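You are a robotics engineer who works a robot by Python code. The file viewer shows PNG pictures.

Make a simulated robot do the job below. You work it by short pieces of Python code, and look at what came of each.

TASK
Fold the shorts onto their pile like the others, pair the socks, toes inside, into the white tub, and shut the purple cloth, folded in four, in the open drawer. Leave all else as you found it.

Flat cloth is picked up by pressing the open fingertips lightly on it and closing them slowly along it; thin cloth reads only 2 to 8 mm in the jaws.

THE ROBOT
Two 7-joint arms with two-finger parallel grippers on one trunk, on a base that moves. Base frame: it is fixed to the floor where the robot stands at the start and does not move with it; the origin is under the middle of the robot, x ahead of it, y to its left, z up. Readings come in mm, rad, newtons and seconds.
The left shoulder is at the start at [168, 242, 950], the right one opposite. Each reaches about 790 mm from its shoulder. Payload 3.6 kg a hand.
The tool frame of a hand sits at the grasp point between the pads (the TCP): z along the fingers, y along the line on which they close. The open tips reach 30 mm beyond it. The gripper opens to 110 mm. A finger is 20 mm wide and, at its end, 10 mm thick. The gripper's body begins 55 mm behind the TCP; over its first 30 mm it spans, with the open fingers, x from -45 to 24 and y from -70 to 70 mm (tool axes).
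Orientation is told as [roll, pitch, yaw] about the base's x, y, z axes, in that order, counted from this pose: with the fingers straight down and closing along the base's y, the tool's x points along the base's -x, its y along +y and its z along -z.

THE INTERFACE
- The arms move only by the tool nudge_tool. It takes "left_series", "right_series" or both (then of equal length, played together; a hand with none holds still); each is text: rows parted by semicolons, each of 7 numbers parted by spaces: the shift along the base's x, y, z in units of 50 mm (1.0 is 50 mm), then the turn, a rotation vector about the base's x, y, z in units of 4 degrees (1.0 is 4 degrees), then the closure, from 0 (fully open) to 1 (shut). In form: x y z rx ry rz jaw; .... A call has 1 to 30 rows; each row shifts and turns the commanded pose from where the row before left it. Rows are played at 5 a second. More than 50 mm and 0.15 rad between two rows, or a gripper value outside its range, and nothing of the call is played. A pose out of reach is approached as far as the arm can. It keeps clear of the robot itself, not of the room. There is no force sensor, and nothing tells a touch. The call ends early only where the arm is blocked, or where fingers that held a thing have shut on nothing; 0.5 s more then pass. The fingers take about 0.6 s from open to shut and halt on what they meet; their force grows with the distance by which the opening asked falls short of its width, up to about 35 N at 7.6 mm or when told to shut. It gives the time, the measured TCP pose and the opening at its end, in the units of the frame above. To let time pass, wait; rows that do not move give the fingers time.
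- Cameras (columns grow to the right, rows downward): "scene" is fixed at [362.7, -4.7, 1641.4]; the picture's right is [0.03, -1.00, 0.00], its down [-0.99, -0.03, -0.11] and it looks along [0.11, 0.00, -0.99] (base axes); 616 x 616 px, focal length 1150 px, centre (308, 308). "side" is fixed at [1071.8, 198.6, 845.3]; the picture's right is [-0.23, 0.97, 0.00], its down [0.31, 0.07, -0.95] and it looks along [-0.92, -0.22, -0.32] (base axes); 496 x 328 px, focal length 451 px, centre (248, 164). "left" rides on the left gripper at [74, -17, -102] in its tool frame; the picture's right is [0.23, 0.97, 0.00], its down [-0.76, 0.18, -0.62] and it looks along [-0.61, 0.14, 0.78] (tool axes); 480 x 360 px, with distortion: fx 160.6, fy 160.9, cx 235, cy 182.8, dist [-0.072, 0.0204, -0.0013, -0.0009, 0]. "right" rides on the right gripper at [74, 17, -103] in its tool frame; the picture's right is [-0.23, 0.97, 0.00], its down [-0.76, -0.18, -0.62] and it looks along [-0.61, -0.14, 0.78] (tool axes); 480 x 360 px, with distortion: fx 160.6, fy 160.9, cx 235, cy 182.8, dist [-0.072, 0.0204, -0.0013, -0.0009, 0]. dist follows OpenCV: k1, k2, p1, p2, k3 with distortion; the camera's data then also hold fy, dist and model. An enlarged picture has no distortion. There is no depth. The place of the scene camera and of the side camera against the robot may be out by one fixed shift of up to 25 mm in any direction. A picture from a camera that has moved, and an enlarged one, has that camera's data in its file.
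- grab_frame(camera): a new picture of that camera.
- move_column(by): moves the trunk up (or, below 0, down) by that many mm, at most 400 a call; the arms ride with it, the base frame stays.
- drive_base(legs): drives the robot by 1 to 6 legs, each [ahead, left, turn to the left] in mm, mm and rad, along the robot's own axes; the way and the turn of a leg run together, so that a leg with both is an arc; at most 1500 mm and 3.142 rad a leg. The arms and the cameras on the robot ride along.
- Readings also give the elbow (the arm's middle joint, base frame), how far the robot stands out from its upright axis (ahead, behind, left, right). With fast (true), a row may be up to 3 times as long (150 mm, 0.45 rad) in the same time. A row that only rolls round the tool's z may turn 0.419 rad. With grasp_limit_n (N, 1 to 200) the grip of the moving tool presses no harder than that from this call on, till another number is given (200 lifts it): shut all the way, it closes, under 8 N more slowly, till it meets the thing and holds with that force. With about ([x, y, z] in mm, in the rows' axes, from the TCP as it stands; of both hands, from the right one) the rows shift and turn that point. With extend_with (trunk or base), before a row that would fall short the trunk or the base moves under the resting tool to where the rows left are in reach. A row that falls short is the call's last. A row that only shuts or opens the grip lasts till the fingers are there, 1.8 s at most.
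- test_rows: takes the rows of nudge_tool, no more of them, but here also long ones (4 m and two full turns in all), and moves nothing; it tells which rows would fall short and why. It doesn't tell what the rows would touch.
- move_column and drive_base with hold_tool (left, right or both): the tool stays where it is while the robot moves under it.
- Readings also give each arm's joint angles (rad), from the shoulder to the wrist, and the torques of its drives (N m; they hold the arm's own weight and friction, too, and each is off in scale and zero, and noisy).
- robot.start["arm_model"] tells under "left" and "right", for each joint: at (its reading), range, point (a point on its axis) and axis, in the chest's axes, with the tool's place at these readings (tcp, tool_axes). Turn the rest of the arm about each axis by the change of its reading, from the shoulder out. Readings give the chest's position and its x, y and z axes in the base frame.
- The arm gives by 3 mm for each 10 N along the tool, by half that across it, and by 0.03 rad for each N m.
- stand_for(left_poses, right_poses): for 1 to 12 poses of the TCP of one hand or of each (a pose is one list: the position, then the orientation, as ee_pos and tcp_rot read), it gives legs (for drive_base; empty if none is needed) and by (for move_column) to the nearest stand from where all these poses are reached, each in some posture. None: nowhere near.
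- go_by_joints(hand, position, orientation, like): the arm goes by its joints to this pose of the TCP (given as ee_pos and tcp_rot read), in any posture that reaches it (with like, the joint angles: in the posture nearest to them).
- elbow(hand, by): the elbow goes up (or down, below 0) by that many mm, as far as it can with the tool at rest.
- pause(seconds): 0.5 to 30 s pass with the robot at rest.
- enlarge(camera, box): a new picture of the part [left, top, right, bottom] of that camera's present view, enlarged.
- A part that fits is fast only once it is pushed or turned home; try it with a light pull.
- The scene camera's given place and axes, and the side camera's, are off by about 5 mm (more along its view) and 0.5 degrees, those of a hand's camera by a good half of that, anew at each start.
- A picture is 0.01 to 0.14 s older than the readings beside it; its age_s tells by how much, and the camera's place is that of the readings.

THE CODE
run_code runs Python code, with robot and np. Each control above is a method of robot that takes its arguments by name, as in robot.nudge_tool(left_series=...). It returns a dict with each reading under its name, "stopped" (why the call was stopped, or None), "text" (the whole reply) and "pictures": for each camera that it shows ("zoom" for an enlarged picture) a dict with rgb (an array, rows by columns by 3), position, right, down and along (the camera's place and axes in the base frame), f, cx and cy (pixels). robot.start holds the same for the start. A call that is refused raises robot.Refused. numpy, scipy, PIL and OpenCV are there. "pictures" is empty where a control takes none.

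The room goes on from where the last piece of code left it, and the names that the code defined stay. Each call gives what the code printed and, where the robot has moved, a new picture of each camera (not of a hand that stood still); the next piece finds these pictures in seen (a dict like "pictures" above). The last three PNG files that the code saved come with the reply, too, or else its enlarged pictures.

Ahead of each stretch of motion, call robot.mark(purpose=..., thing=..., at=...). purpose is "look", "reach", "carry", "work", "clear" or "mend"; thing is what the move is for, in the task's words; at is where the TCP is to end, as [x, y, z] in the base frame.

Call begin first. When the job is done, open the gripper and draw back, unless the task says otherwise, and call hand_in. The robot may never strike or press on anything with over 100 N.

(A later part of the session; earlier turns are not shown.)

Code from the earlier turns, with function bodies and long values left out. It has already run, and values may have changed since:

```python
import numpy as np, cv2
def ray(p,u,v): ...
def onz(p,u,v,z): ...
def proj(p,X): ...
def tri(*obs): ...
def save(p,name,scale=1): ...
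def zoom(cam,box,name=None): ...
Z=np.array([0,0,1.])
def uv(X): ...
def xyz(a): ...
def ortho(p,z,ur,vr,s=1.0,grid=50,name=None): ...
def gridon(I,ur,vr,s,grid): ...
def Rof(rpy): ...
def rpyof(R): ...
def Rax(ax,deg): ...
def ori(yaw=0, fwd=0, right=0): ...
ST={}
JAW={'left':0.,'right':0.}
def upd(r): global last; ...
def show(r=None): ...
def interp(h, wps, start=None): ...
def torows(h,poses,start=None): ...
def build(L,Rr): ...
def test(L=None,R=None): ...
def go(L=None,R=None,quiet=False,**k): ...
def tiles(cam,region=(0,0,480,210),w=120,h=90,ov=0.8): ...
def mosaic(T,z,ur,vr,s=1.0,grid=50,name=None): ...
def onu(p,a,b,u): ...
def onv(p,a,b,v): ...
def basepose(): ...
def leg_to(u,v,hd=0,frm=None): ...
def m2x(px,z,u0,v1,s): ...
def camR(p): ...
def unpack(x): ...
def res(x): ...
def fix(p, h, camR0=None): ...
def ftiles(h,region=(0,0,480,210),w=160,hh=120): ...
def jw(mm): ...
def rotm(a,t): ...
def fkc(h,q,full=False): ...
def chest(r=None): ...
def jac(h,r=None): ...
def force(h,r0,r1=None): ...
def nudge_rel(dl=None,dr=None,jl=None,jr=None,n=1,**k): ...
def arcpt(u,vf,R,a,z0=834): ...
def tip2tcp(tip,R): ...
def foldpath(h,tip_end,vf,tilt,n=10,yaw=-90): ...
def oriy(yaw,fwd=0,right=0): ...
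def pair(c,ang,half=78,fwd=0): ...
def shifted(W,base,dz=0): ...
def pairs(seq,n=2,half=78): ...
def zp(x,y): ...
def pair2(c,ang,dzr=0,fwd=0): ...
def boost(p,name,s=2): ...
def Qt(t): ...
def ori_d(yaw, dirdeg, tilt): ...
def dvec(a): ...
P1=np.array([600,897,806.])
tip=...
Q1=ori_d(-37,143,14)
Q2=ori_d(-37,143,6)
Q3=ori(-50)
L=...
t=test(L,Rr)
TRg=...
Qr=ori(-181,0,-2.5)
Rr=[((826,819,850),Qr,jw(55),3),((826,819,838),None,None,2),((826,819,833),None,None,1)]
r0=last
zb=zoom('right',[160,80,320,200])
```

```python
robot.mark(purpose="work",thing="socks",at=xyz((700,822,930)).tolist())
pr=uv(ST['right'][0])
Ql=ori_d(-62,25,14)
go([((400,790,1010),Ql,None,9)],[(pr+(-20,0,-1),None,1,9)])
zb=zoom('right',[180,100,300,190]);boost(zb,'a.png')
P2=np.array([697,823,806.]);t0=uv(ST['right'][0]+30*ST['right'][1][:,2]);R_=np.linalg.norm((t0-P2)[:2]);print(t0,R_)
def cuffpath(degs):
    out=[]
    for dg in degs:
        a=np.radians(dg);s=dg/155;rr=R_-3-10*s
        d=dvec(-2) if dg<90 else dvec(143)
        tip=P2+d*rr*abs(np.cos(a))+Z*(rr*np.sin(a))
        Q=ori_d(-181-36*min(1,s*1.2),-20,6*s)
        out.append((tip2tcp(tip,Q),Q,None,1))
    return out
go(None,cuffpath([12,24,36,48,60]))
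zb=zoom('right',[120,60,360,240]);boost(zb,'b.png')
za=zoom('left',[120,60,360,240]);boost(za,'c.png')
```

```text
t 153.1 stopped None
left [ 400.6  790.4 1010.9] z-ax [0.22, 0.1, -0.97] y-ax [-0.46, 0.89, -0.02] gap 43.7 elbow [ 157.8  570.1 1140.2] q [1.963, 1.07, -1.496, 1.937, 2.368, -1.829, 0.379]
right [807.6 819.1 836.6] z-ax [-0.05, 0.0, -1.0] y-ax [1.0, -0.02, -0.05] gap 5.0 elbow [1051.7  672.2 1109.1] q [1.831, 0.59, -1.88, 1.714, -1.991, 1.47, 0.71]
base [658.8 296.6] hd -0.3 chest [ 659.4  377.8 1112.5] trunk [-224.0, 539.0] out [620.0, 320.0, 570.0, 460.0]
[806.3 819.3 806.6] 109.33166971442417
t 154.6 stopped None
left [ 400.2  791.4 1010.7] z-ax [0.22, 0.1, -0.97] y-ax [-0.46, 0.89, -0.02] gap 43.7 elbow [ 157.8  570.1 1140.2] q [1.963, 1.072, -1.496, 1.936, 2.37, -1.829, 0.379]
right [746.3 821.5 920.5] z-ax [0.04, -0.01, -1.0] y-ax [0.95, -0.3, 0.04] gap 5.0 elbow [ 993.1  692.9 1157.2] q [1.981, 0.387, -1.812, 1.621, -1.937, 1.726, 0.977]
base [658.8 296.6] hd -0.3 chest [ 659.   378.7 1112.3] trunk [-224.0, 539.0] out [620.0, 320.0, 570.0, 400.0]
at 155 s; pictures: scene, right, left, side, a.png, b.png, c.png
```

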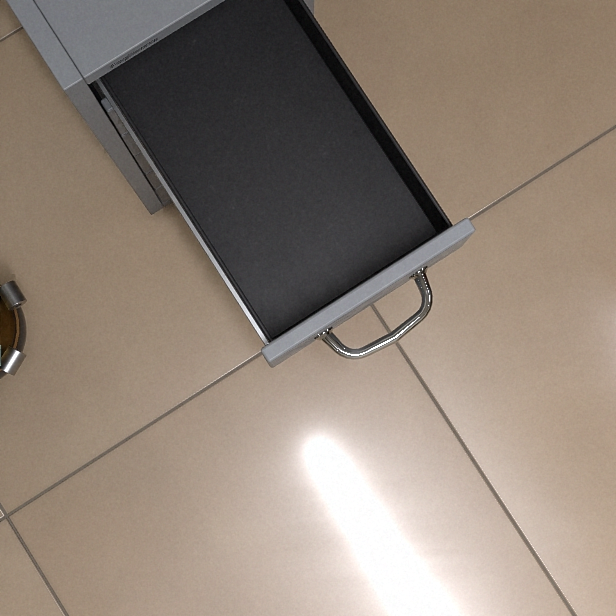

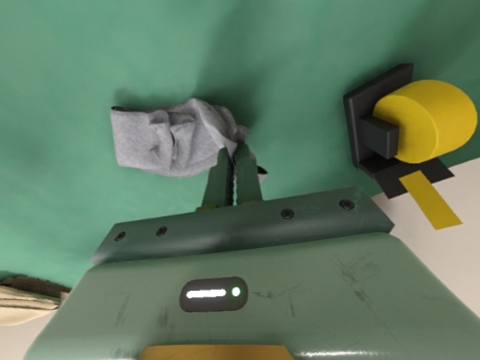

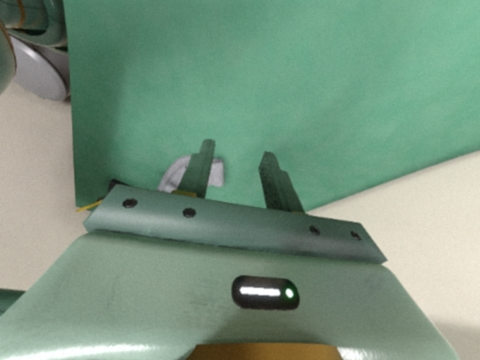

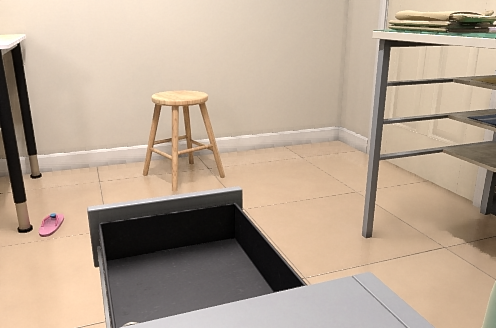

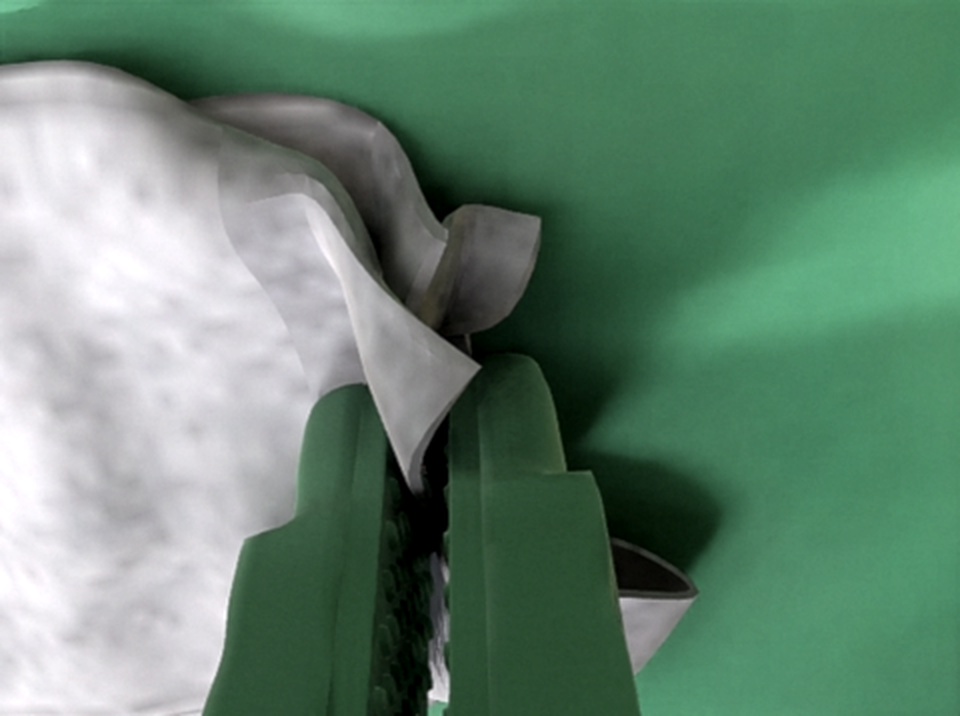

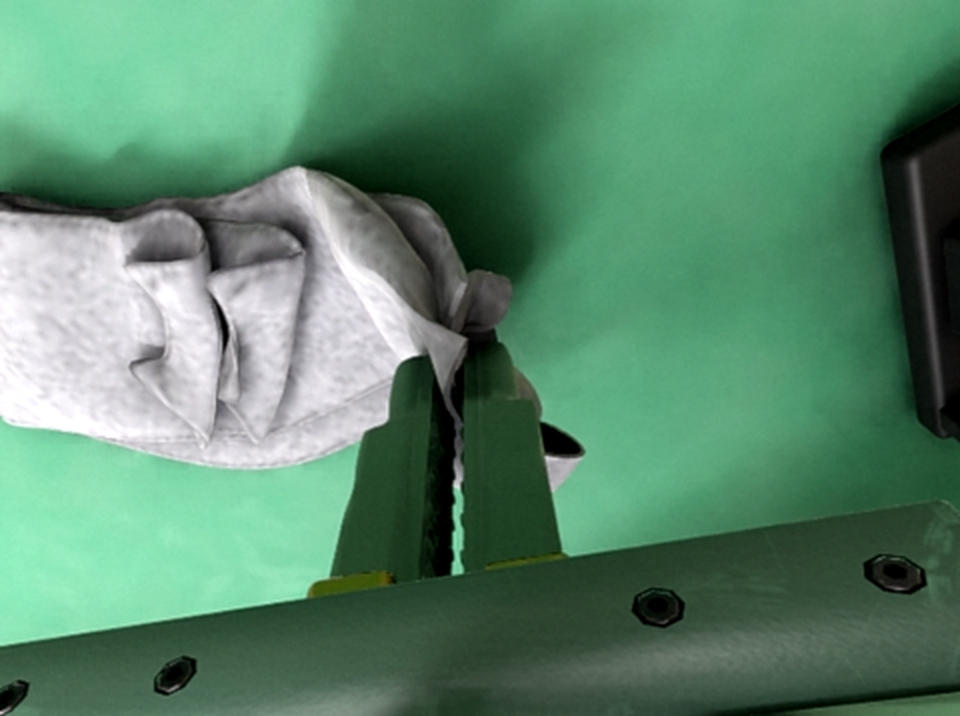

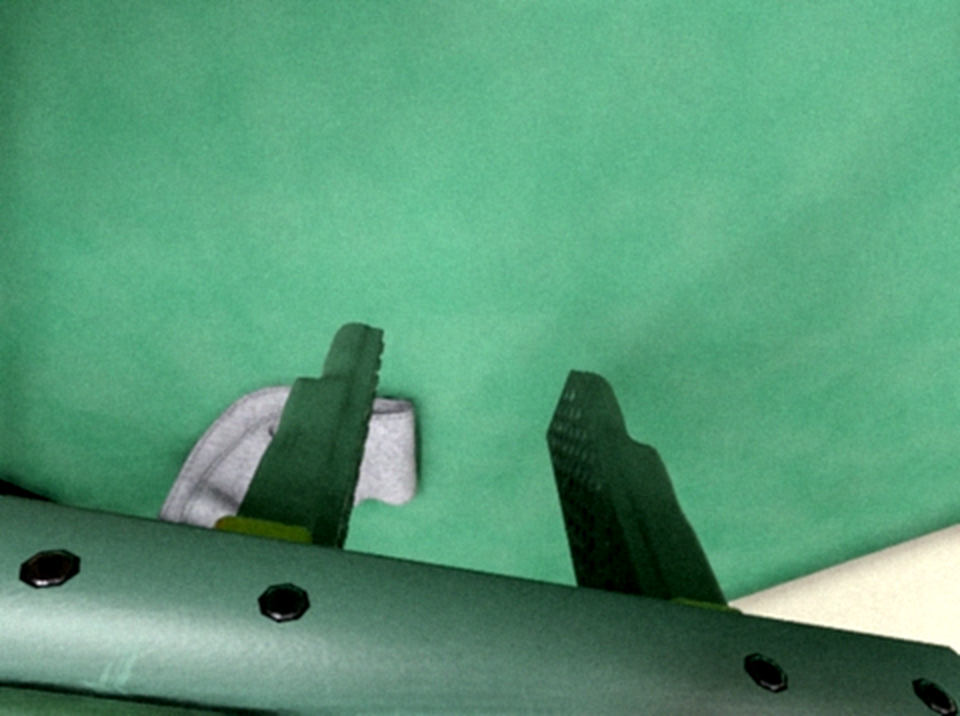

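```python
def cuffpath(degs):
    out=[]
    for dg in degs:
        a=np.radians(dg);s=dg/158;rr=R_-3-8*s
        d=dvec(-2) if dg<90 else dvec(146)
        tip=P2+d*rr*abs(np.cos(a))+Z*(rr*np.sin(a))
        Q=ori_d(-181-33*min(1,s*1.2),-20,6*s)
        out.append((tip2tcp(tip,Q),Q,None,1))
    print(tip);return out
W=cuffpath(np.linspace(72,158,9))
t=test(None,W)
if 'every row' in t['text']:
    robot.mark(purpose="work",thing="socks",at=xyz(W[-1][0]).tolist())
    go(None,W)
    zb=zoom('right',[160,70,400,250]);boost(zb,'b.png')
    za=zoom('left',[150,120,270,210]);boost(za,'c.png')
```

```text
[621.4 874.  842.8]
every row is in reach
t 157.2 stopped None
left [ 400.   791.4 1010.6] z-ax [0.22, 0.1, -0.97] y-ax [-0.46, 0.89, -0.02] gap 43.7 elbow [ 157.8  570.1 1140.2] q [1.963, 1.072, -1.496, 1.936, 2.37, -1.829, 0.379]
right [617.7 875.4 872.5] z-ax [0.1, -0.04, -0.99] y-ax [0.82, -0.56, 0.11] gap 5.0 elbow [ 817.   699.2 1110. ] q [1.829, -0.182, -1.862, 0.82, -1.923, 1.792, 1.011]
base [658.8 296.6] hd -0.3 chest [ 658.7  378.6 1112.4] trunk [-224.0, 539.0] out [660.0, 320.0, 570.0, 300.0]
at 158 s; pictures: scene, right, side, b.png, c.png
```

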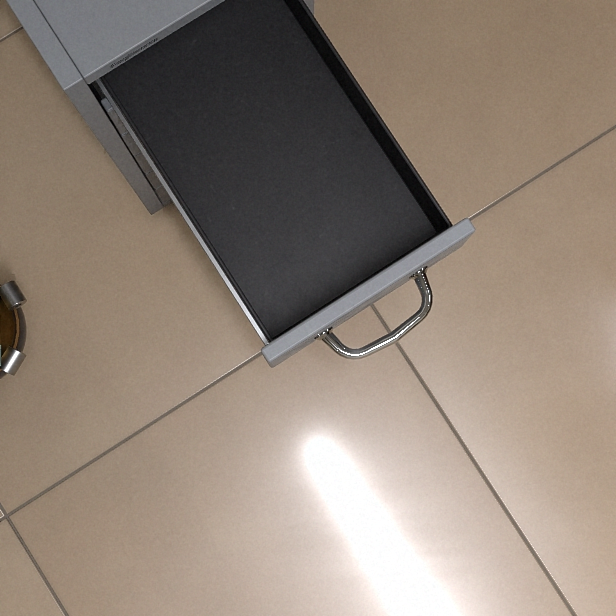

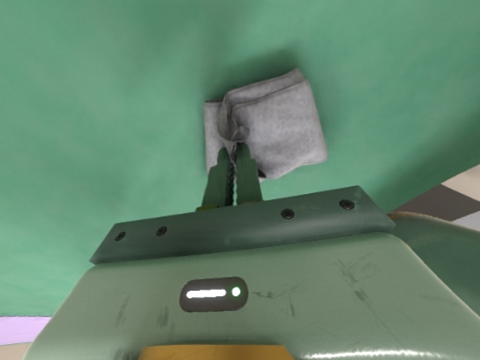

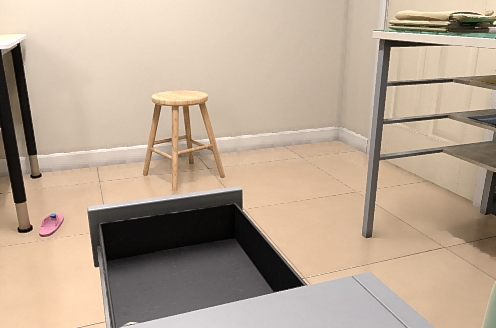

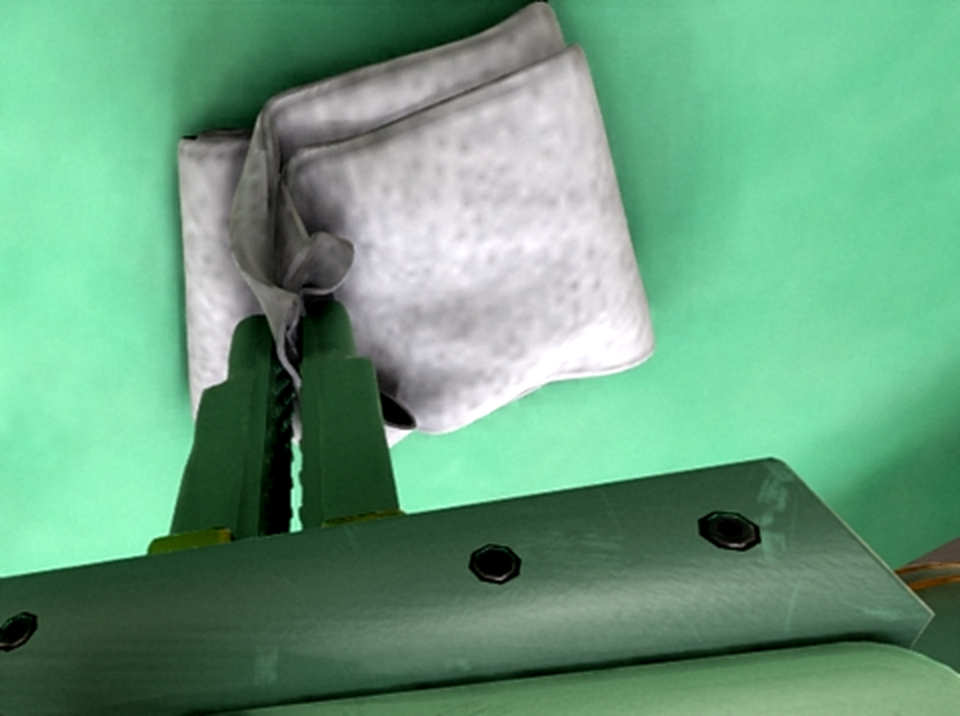

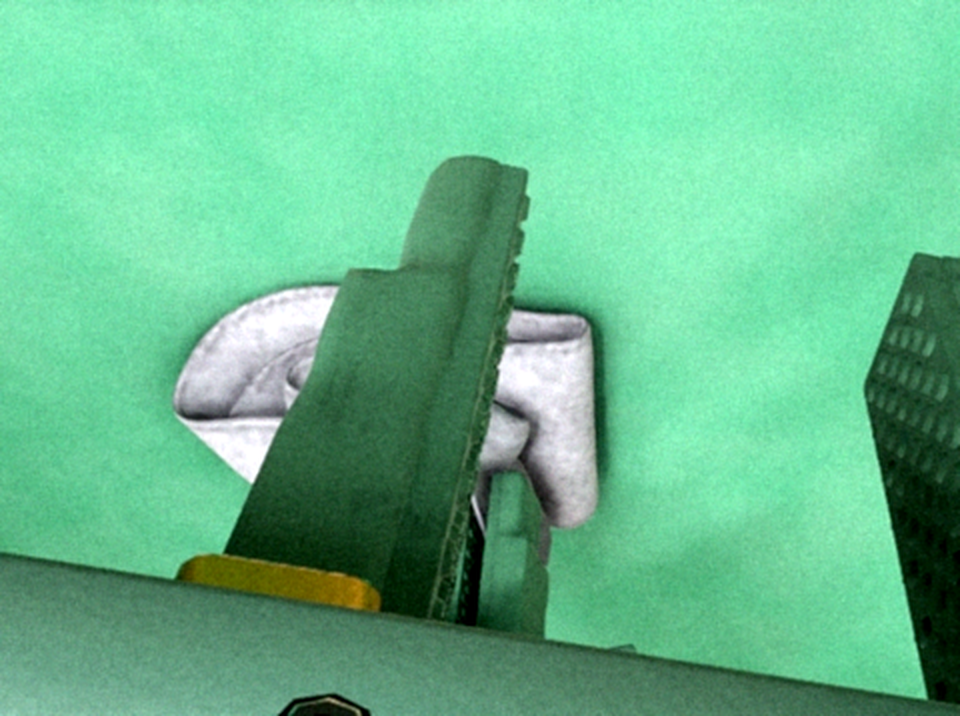

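```python
TRh=ftiles('right',(170,50,370,200),100,75);mosaic(TRh,830,(530,780),(750,980),4,25,'a.png')
TLh=ftiles('left',(150,130,250,205),100,75);mosaic(TLh,820,(530,780),(750,980),4,25,'b.png')
mosaic(TRg,820,(530,780),(750,980),4,25,'c.png');
```

```text
at 158 s; pictures: a.png, b.png, c.png
```

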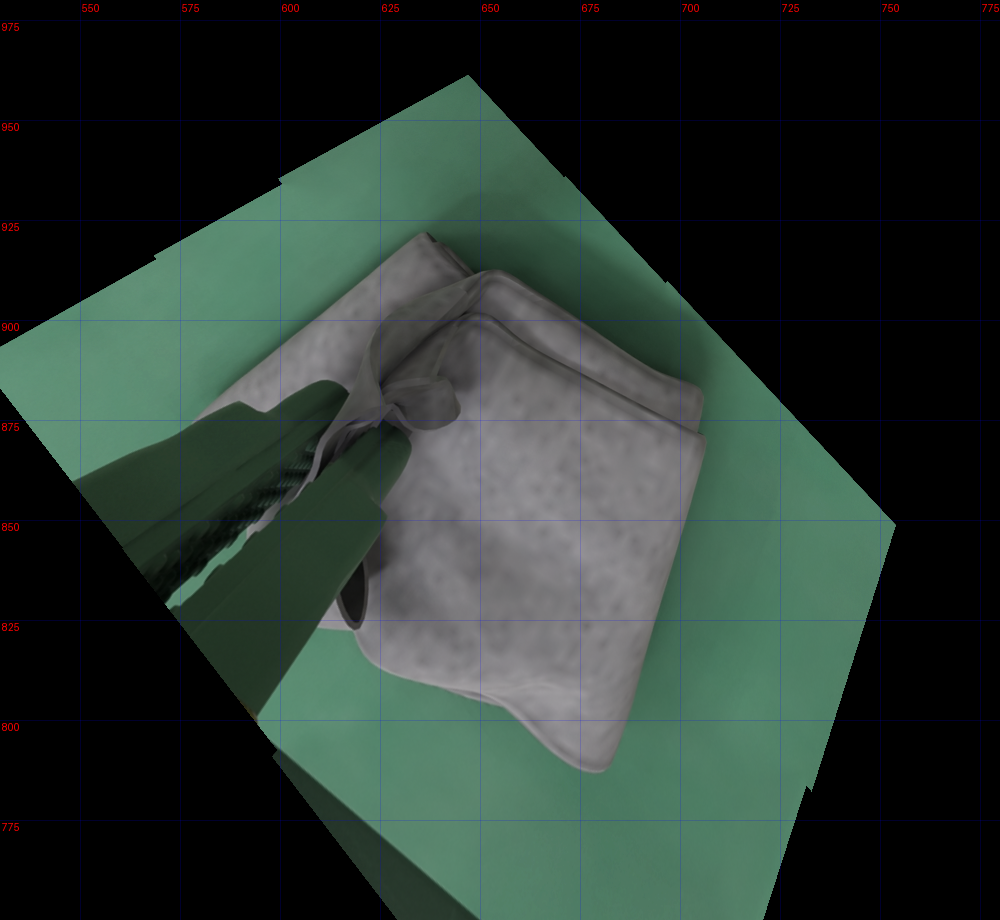

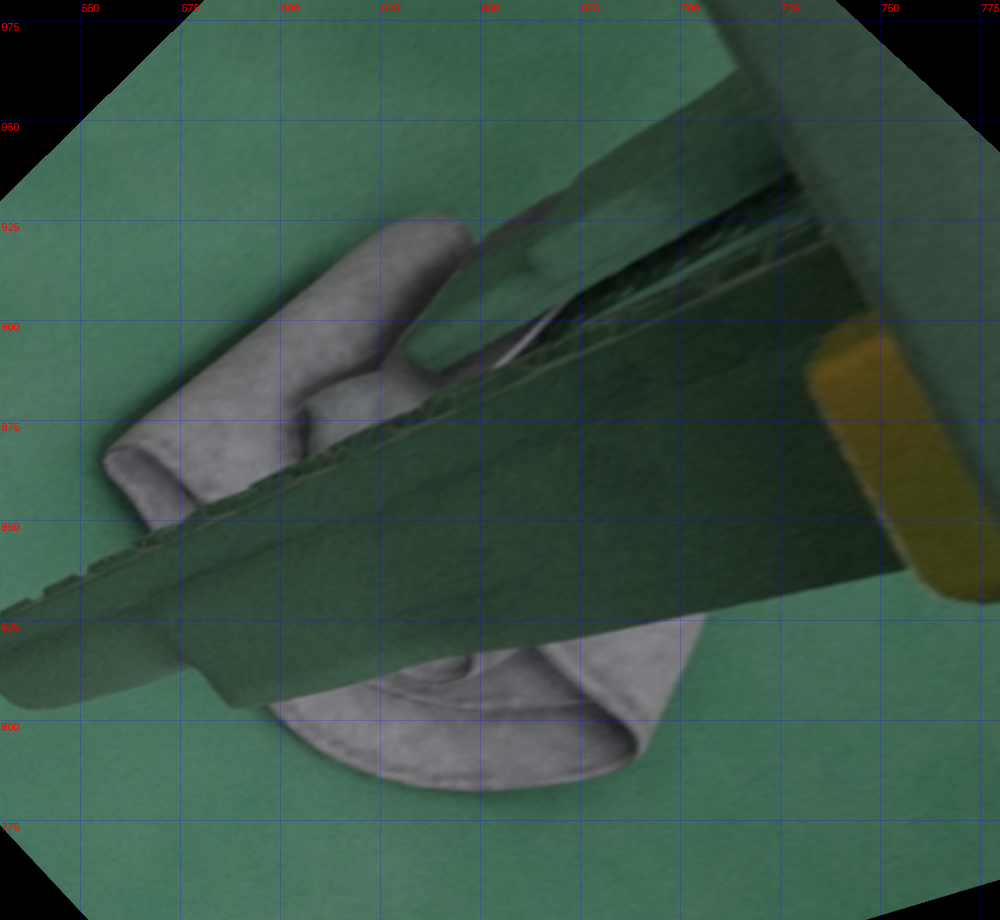

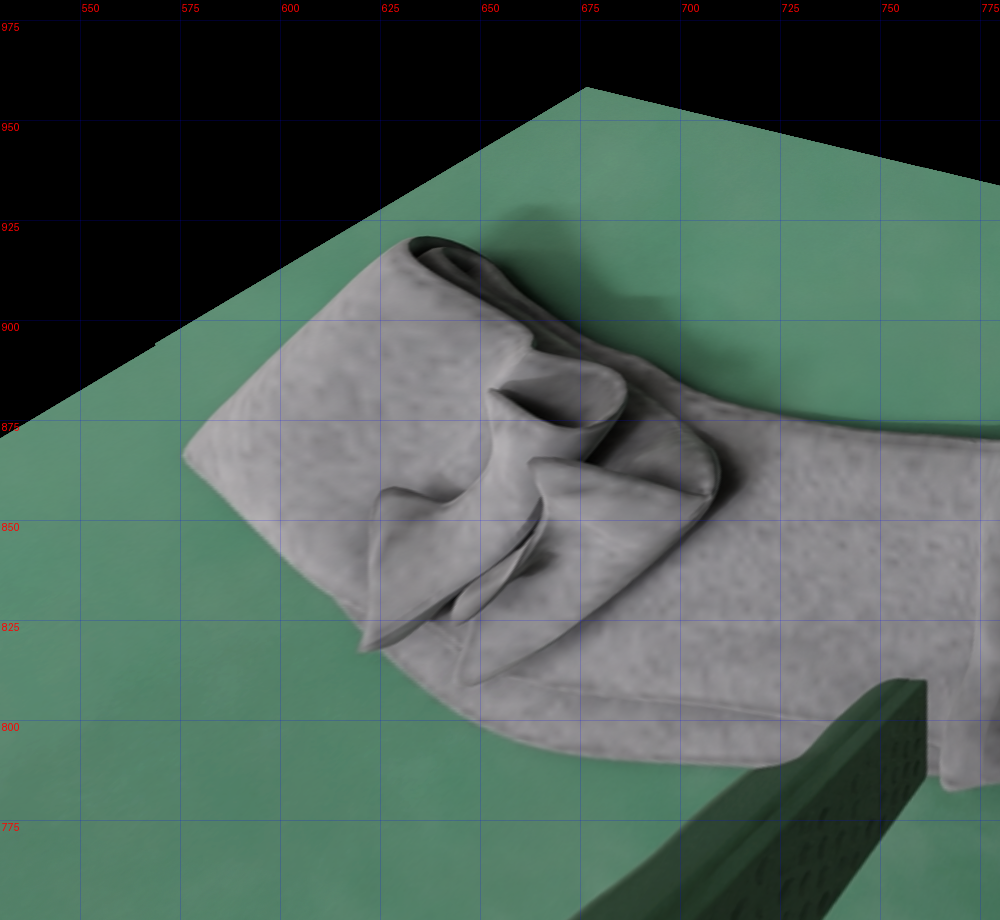

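```python
Q0=ori_d(-211,-20,4);Q1=ori_d(-211,148,0);Q2=ori_d(-211,148,8)
W=[(tip2tcp((613,867,838),Q0),Q0,None,2),(tip2tcp((596,878,836),Q1),Q1,jw(44),4),(tip2tcp((558,902,830),Q2),Q2,None,5),(tip2tcp((565,895,885),Q2),Q2,jw(60),2)]
Qp=ori_d(-127,143,10)
W+=[(tip2tcp((640,850,900),Qp),Qp,0,10)]
t=test(None,W)
if 'every row' in t['text']:
    robot.mark(purpose="clear",thing="socks",at=xyz(W[-1][0]).tolist())
    go(None,W)
    TRh=ftiles('right',(150,40,330,175),90,68);mosaic(TRh,825,(530,780),(750,980),4,25,'a.png')
    za=zoom('left',[150,120,270,210]);boost(za,'c.png')
```

```text
every row is in reach
t 162.9 stopped None
left [ 400.2  791.4 1010.6] z-ax [0.22, 0.1, -0.97] y-ax [-0.47, 0.89, -0.02] gap 43.7 elbow [ 157.8  570.1 1140.2] q [1.963, 1.072, -1.496, 1.936, 2.37, -1.829, 0.377]
right [644.  847.6 929.5] z-ax [-0.14, 0.1, -0.98] y-ax [0.6, 0.8, -0.0] gap 109.8 elbow [ 931.   704.9 1157.2] q [1.974, 0.185, -1.789, 1.454, -1.85, 1.47, -0.11]
base [658.8 296.6] hd -0.3 chest [ 659.1  378.6 1112.4] trunk [-224.0, 539.0] out [620.0, 320.0, 570.0, 340.0]
at 163 s; pictures: scene, right, side, a.png, c.png
```

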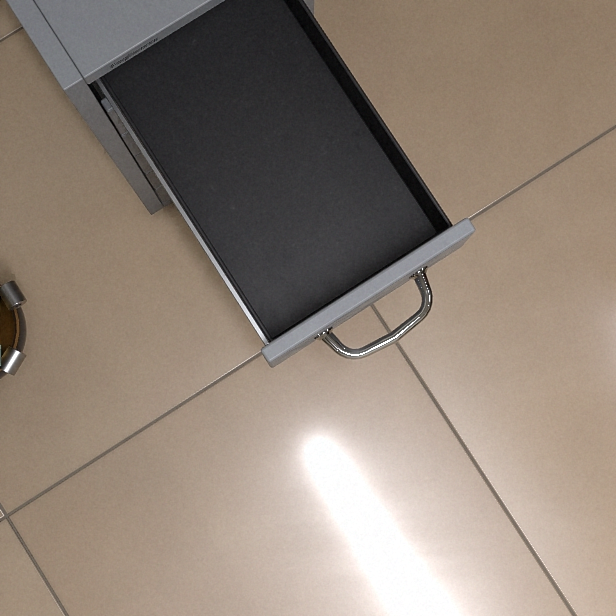

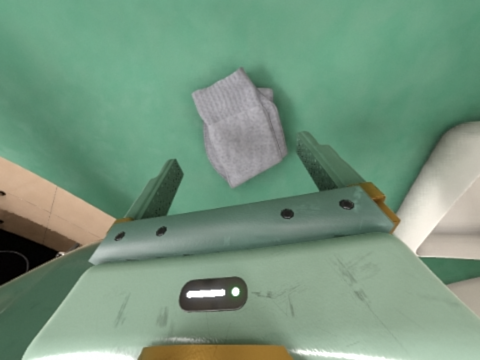

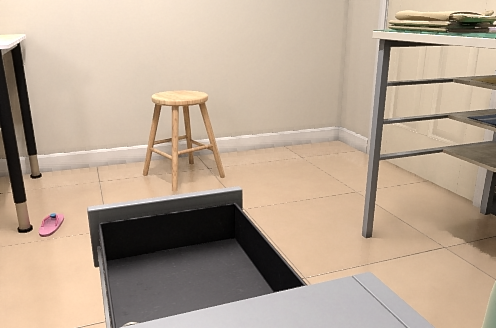

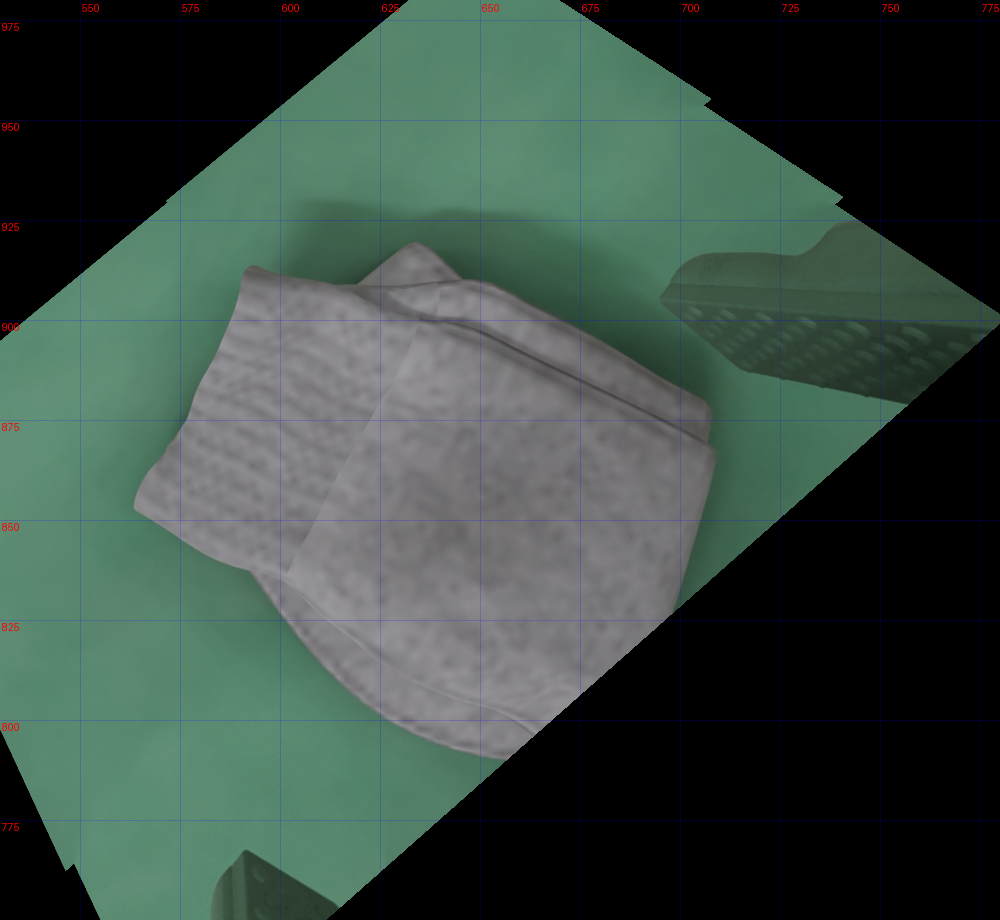

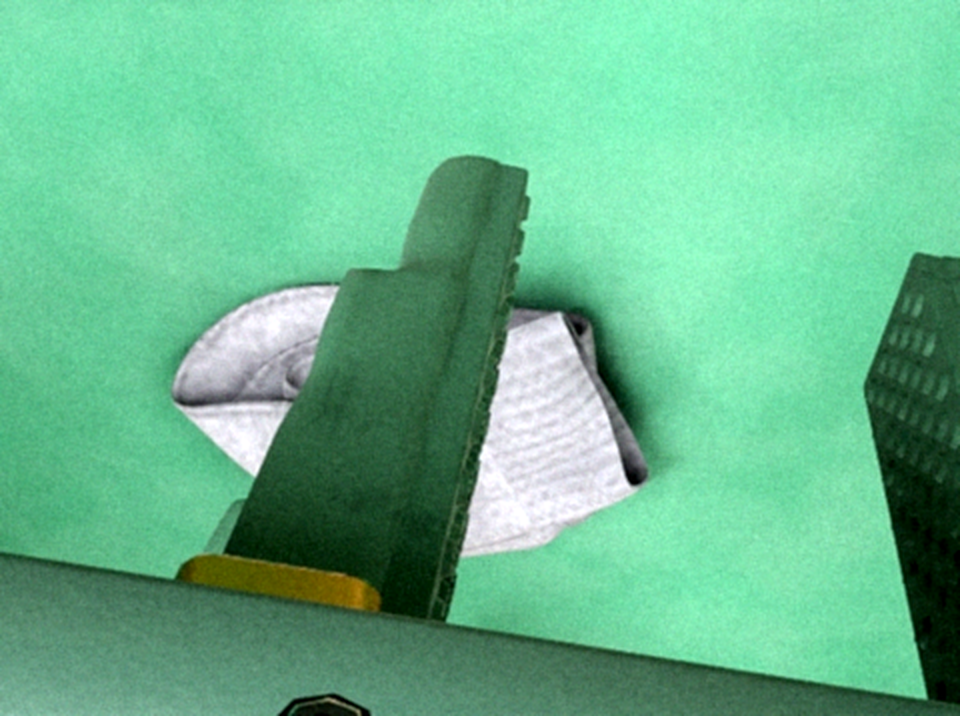

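```python
Qp=ori_d(-118,152,24)
W=[(tip2tcp((646,851,850),Qp),Qp,0,4),(tip2tcp((645,851,815),Qp),Qp,0,3),(tip2tcp((645,851,808),Qp),Qp,0,1)]
Qe=ori_d(-205,65,25);Qm=ori_d(-160,110,24)
W2=[(a,b,c_,1) for a,b,c_,n in W]+[(tip2tcp((660,860,900),Qp),Qp,1,2),(tip2tcp((820,960,935),Qm),Qm,1,5),(tip2tcp((993,1045,920),Qe),Qe,1,5),(tip2tcp((993,1045,820),Qe),Qe,1,3)]
test(None,W2)
t=test(None,W)
if 'every row' in t['text']:
    robot.mark(purpose="reach",thing="socks",at=xyz(W[-1][0]).tolist())
    r0=last;go(None,W);print(W[-1][0],force('right',r0))
    zb=zoom('right',[120,50,360,230]);boost(zb,'b.png')
```

```text
every row is in reach
every row is in reach
t 164.8 stopped None
left [ 400.1  791.3 1010.7] z-ax [0.22, 0.1, -0.97] y-ax [-0.46, 0.89, -0.02] gap 43.7 elbow [ 157.8  570.1 1140.2] q [1.963, 1.072, -1.496, 1.936, 2.368, -1.829, 0.377]
right [655.5 844.7 835.9] z-ax [-0.36, 0.19, -0.91] y-ax [0.47, 0.88, 0.0] gap 109.8 elbow [ 982.1  698.1 1081.1] q [1.726, 0.353, -1.791, 1.614, -2.046, 1.08, -0.044]
base [658.8 296.6] hd -0.3 chest [ 658.9  378.5 1112.4] trunk [-224.0, 539.0] out [620.0, 320.0, 570.0, 390.0]
[655.8 845.3 835.4] [-0.3  4.3  1. ]
at 165 s; pictures: scene, right, side, b.png
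```

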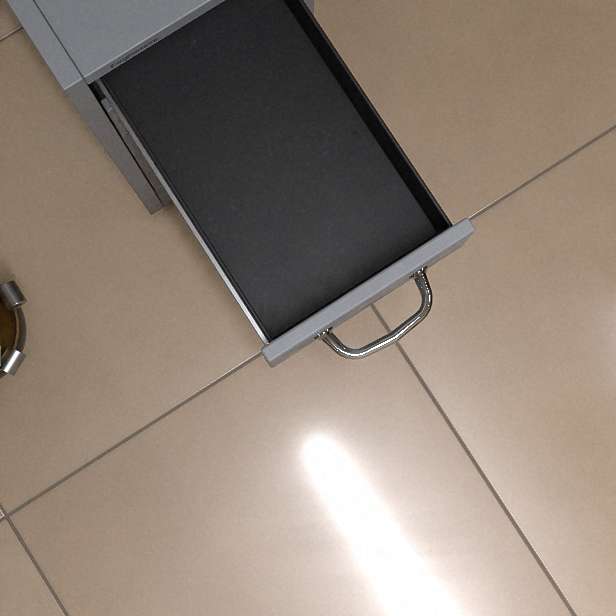

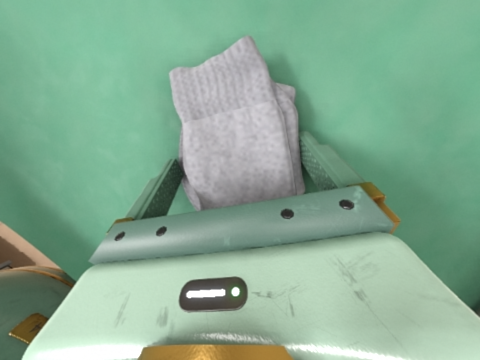

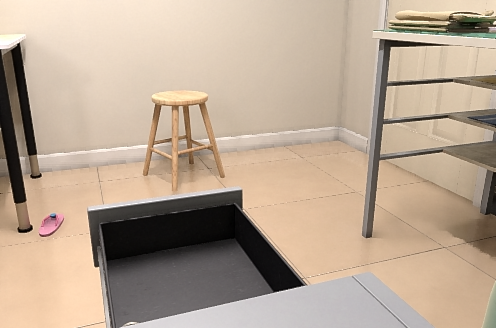

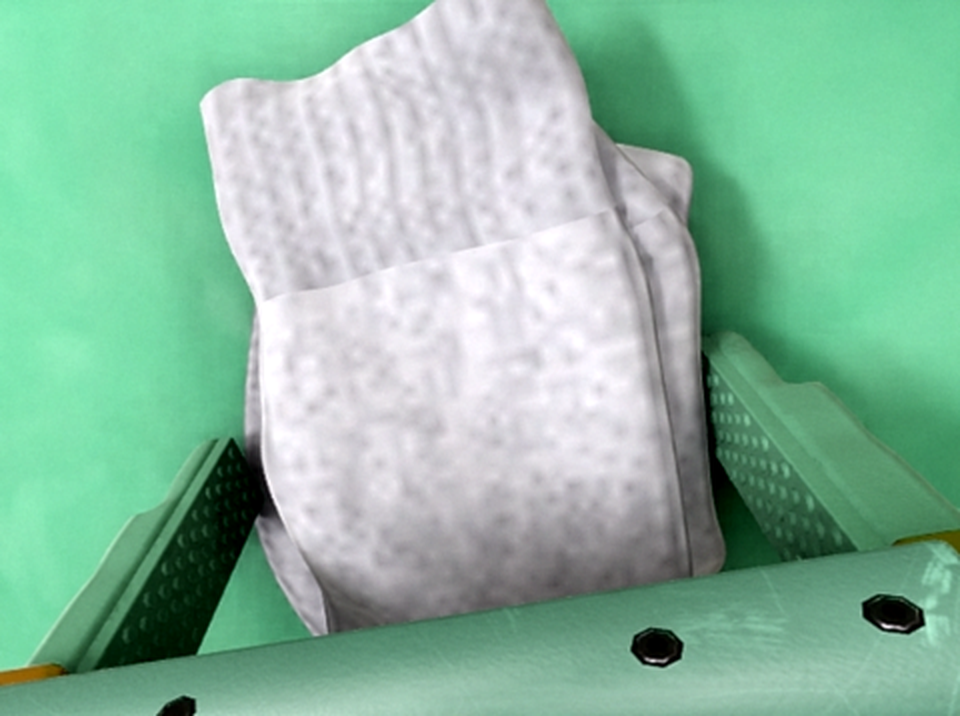

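```python
robot.mark(purpose="work",thing="socks",at=ST['right'][0].tolist())
pr=uv(ST['right'][0]);r0=last
go(None,[(pr+(0,0,-2.5),None,0,1),(None,None,jw(12),11),(None,None,None,2)],grasp_limit_n=12);print(force('right',r0))
zb=zoom('right',[120,50,360,230]);boost(zb,'b.png')
za=zoom('left',[150,120,270,210]);boost(za,'c.png')
```

```text
t 174.7 stopped None
left [ 399.9  791.  1010.4] z-ax [0.22, 0.1, -0.97] y-ax [-0.47, 0.88, -0.02] gap 43.7 elbow [ 157.8  570.1 1140.2] q [1.962, 1.072, -1.496, 1.936, 2.368, -1.827, 0.377]
right [655.3 844.  835.9] z-ax [-0.36, 0.19, -0.91] y-ax [0.47, 0.88, -0.0] gap 19.5 elbow [ 982.1  698.1 1080. ] q [1.721, 0.353, -1.787, 1.609, -2.037, 1.08, -0.054]
base [658.8 296.6] hd -0.3 chest [ 658.8  378.1 1112.6] trunk [-224.0, 539.0] out [600.0, 320.0, 570.0, 390.0]
[ 0.7 -3.2  4.7]
at 175 s; pictures: scene, right, side, b.png, c.png
```

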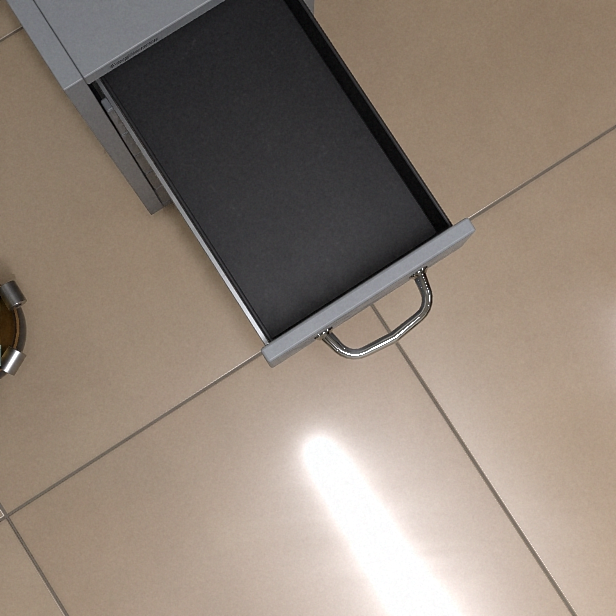

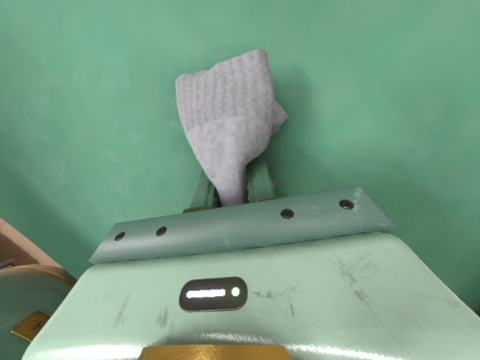

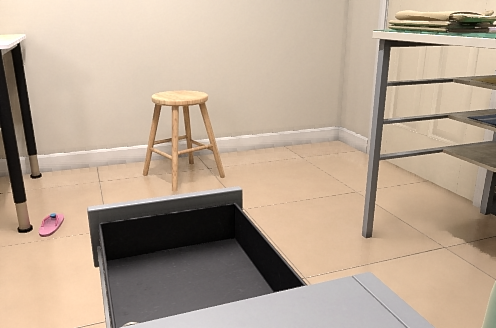

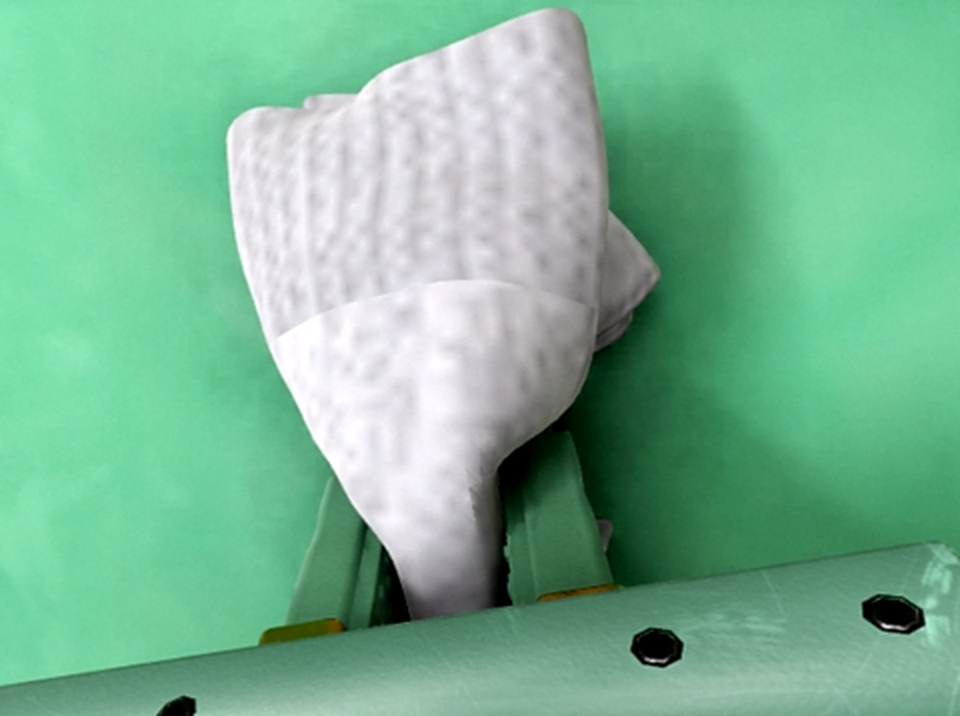

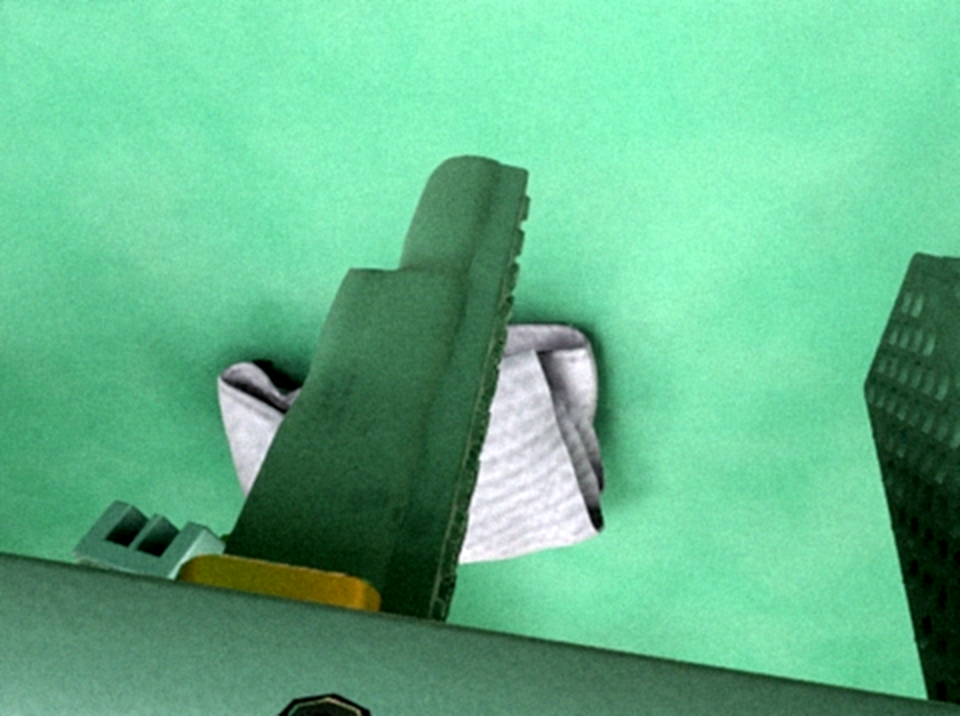

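```python
W=[(tip2tcp((652,856,880),Qp),Qp,1,3),(tip2tcp((820,960,935),Qm),Qm,1,7),(tip2tcp((985,1040,915),Qe),Qe,1,7)]
t=test(None,W)
if 'every row' in t['text']:
    robot.mark(purpose="carry",thing="socks",at=xyz(tip2tcp((993,1045,820),Qe)).tolist())
    go(None,W)
    TRi=ftiles('right',(60,0,420,220));mosaic(TRi,860,(820,1180),(870,1230),2.5,25,'a.png')
    zb=zoom('right',[80,20,400,260]);boost(zb,'b.png')
```

```text
every row is in reach
t 178.8 stopped None
left [ 400.2  791.6 1010.3] z-ax [0.22, 0.1, -0.97] y-ax [-0.47, 0.88, -0.02] gap 43.7 elbow [ 157.8  570.1 1140.2] q [1.962, 1.072, -1.496, 1.936, 2.368, -1.829, 0.377]
right [ 979.9 1029.3  939.2] z-ax [0.18, 0.38, -0.91] y-ax [0.91, -0.42, 0.0] gap 15.8 elbow [1032.   680.6 1130.9] q [1.899, 0.524, -1.791, 0.944, -2.15, 1.429, 0.508]
base [658.8 296.6] hd -0.3 chest [ 659.1  378.8 1112.4] trunk [-224.0, 539.0] out [760.0, 320.0, 570.0, 440.0]
at 179 s; pictures: scene, right, side, a.png, b.png
```

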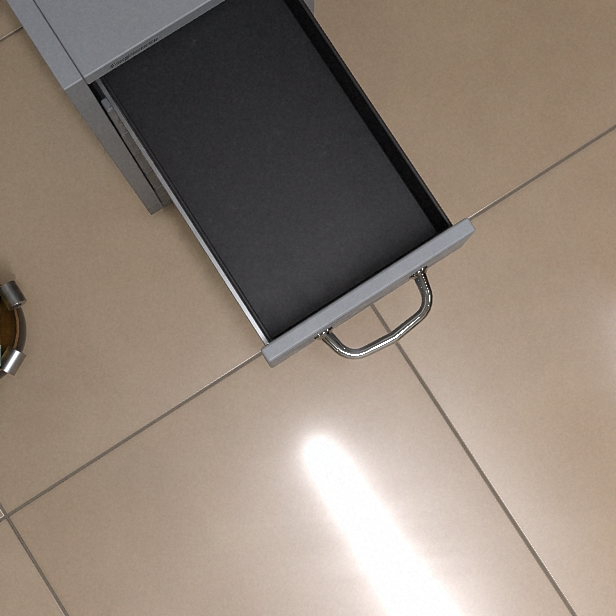

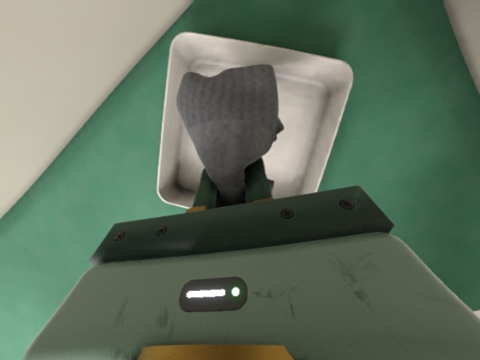

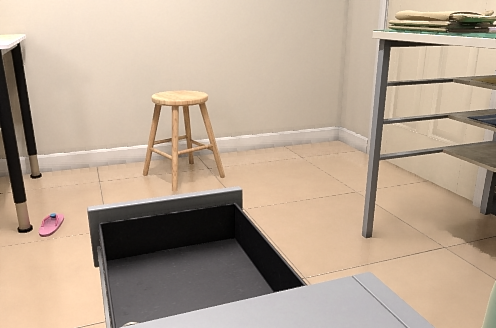

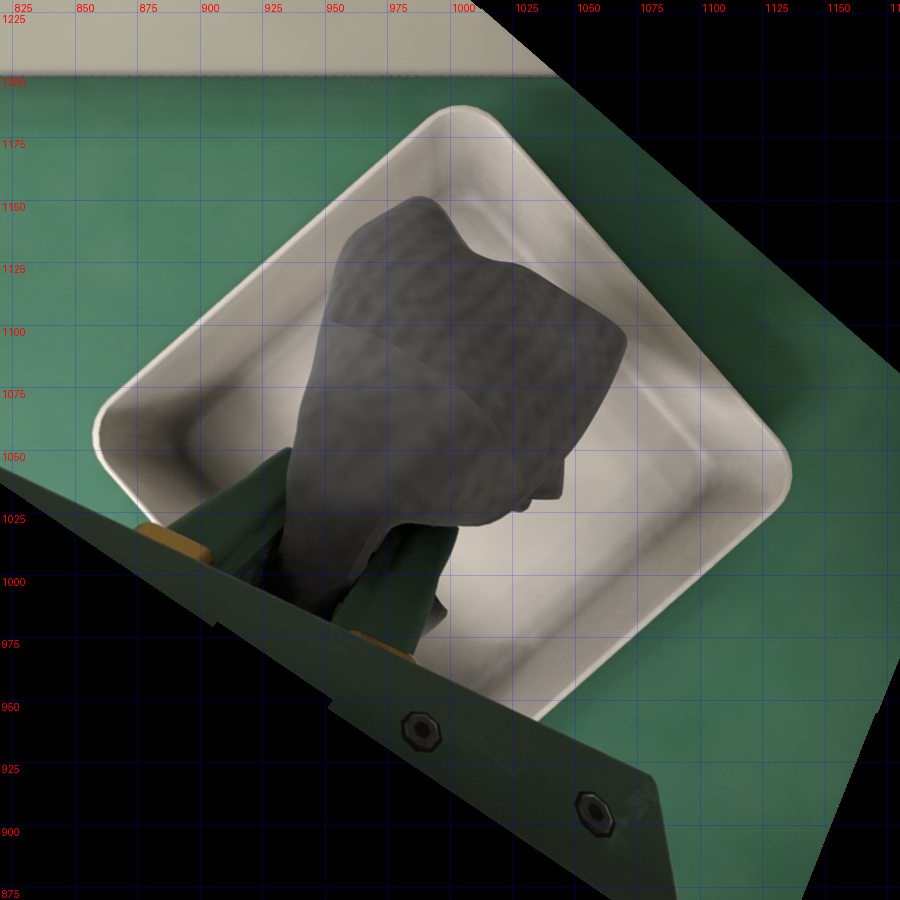

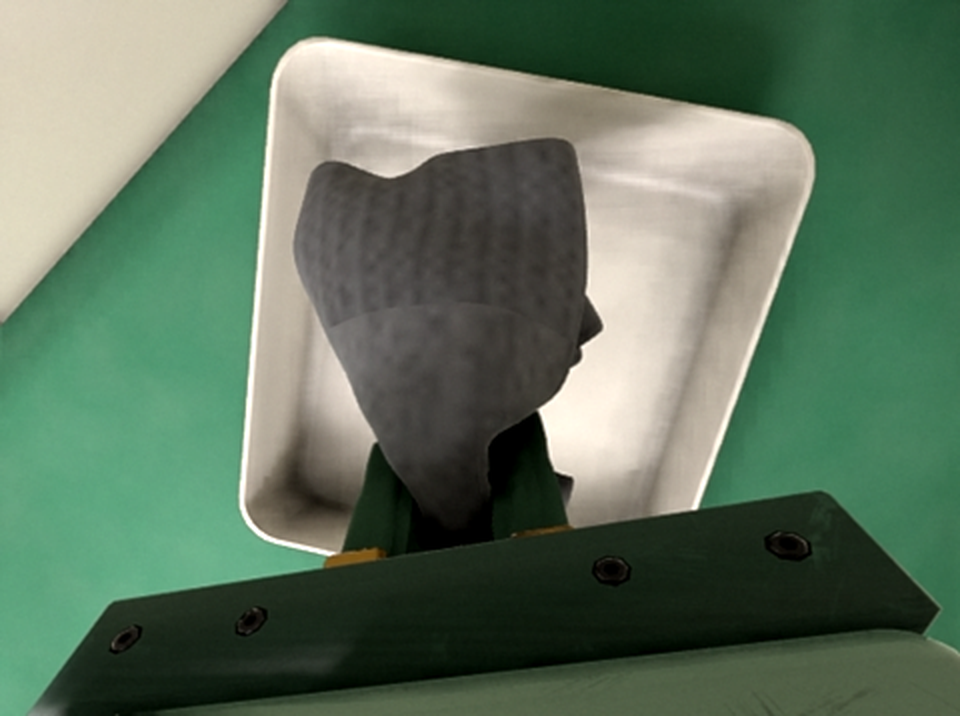

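```python
Qe=ori_d(-212,58,24)
W=[(tip2tcp((996,1047,860),Qe),Qe,1,3),(tip2tcp((996,1047,819),Qe),Qe,1,4)]
t=test(None,W)
if 'every row' in t['text']:
    robot.mark(purpose="carry",thing="socks",at=xyz(W[-1][0]).tolist())
    r0=last;go(None,W);print(W[-1][0],force('right',r0))
    robot.mark(purpose="clear",thing="socks",at=xyz(tip2tcp((985,1030,930),Qe)).tolist())
    JAW['right']=jw(16)
    go(None,[(None,None,jw(92),8)],grasp_limit_n=200)
    zb=zoom('right',[80,20,400,260]);boost(zb,'a.png')
    go(None,[(tip2tcp((990,1038,880),Qe),Qe,None,3),(tip2tcp((950,975,950),Qe),Qe,None,3)])
    zb=zoom('right',[150,20,350,170]);boost(zb,'b.png')
    TRi=ftiles('right',(140,20,340,170),100,75);mosaic(TRi,830,(850,1150),(900,1200),3,25,'c.png')
```

```text
every row is in reach
t 180.8 stopped None
left [ 400.1  791.6 1010.2] z-ax [0.22, 0.1, -0.97] y-ax [-0.47, 0.88, -0.02] gap 43.7 elbow [ 157.8  570.1 1140.2] q [1.962, 1.072, -1.496, 1.936, 2.368, -1.827, 0.377]
right [ 989.9 1036.2  846.6] z-ax [0.22, 0.35, -0.91] y-ax [0.85, -0.53, 0.0] gap 15.8 elbow [1003.4  691.7 1077.8] q [1.712, 0.424, -1.773, 0.728, -2.161, 1.297, 0.618]
base [658.8 296.6] hd -0.3 chest [ 659.   378.8 1112.4] trunk [-224.0, 539.0] out [770.0, 320.0, 570.0, 410.0]
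[ 989.5 1036.7  846.4] [-1.2  1.4  1.4]
t 193.6 stopped None
left [ 400.1  791.6 1010.2] z-ax [0.22, 0.1, -0.97] y-ax [-0.47, 0.88, -0.02] gap 43.7 elbow [ 157.8  570.1 1140.2] q [1.962, 1.072, -1.496, 1.936, 2.368, -1.827, 0.377]
right [ 990.1 1036.7  846.1] z-ax [0.22, 0.34, -0.92] y-ax [0.85, -0.53, 0.0] gap 91.7 elbow [1000.4  692.6 1077. ] q [1.71, 0.414, -1.772, 0.709, -2.154, 1.3, 0.602]
base [658.8 296.6] hd -0.3 chest [ 659.   378.8 1112.4] trunk [-224.0, 539.0] out [790.0, 320.0, 570.0, 410.0]
t 195.3 stopped None
left [ 400.1  791.5 1010.2] z-ax [0.22, 0.1, -0.97] y-ax [-0.47, 0.89, -0.02] gap 43.7 elbow [ 156.8  570.8 1138.7] q [1.969, 1.072, -1.494, 1.937, 2.374, -1.833, 0.38]
right [943.8 964.4 977.7] z-ax [0.22, 0.35, -0.91] y-ax [0.85, -0.53, -0.0] gap 91.7 elbow [1063.6  657.9 1171.1] q [2.073, 0.634, -1.881, 1.37, -2.215, 1.616, 0.833]
base [658.8 296.6] hd -0.3 chest [ 659.2  379.4 1110.7] trunk [-224.0, 539.0] out [720.0, 320.0, 570.0, 480.0]
at 195 s; pictures: scene, right, side, a.png, b.png, c.png
```

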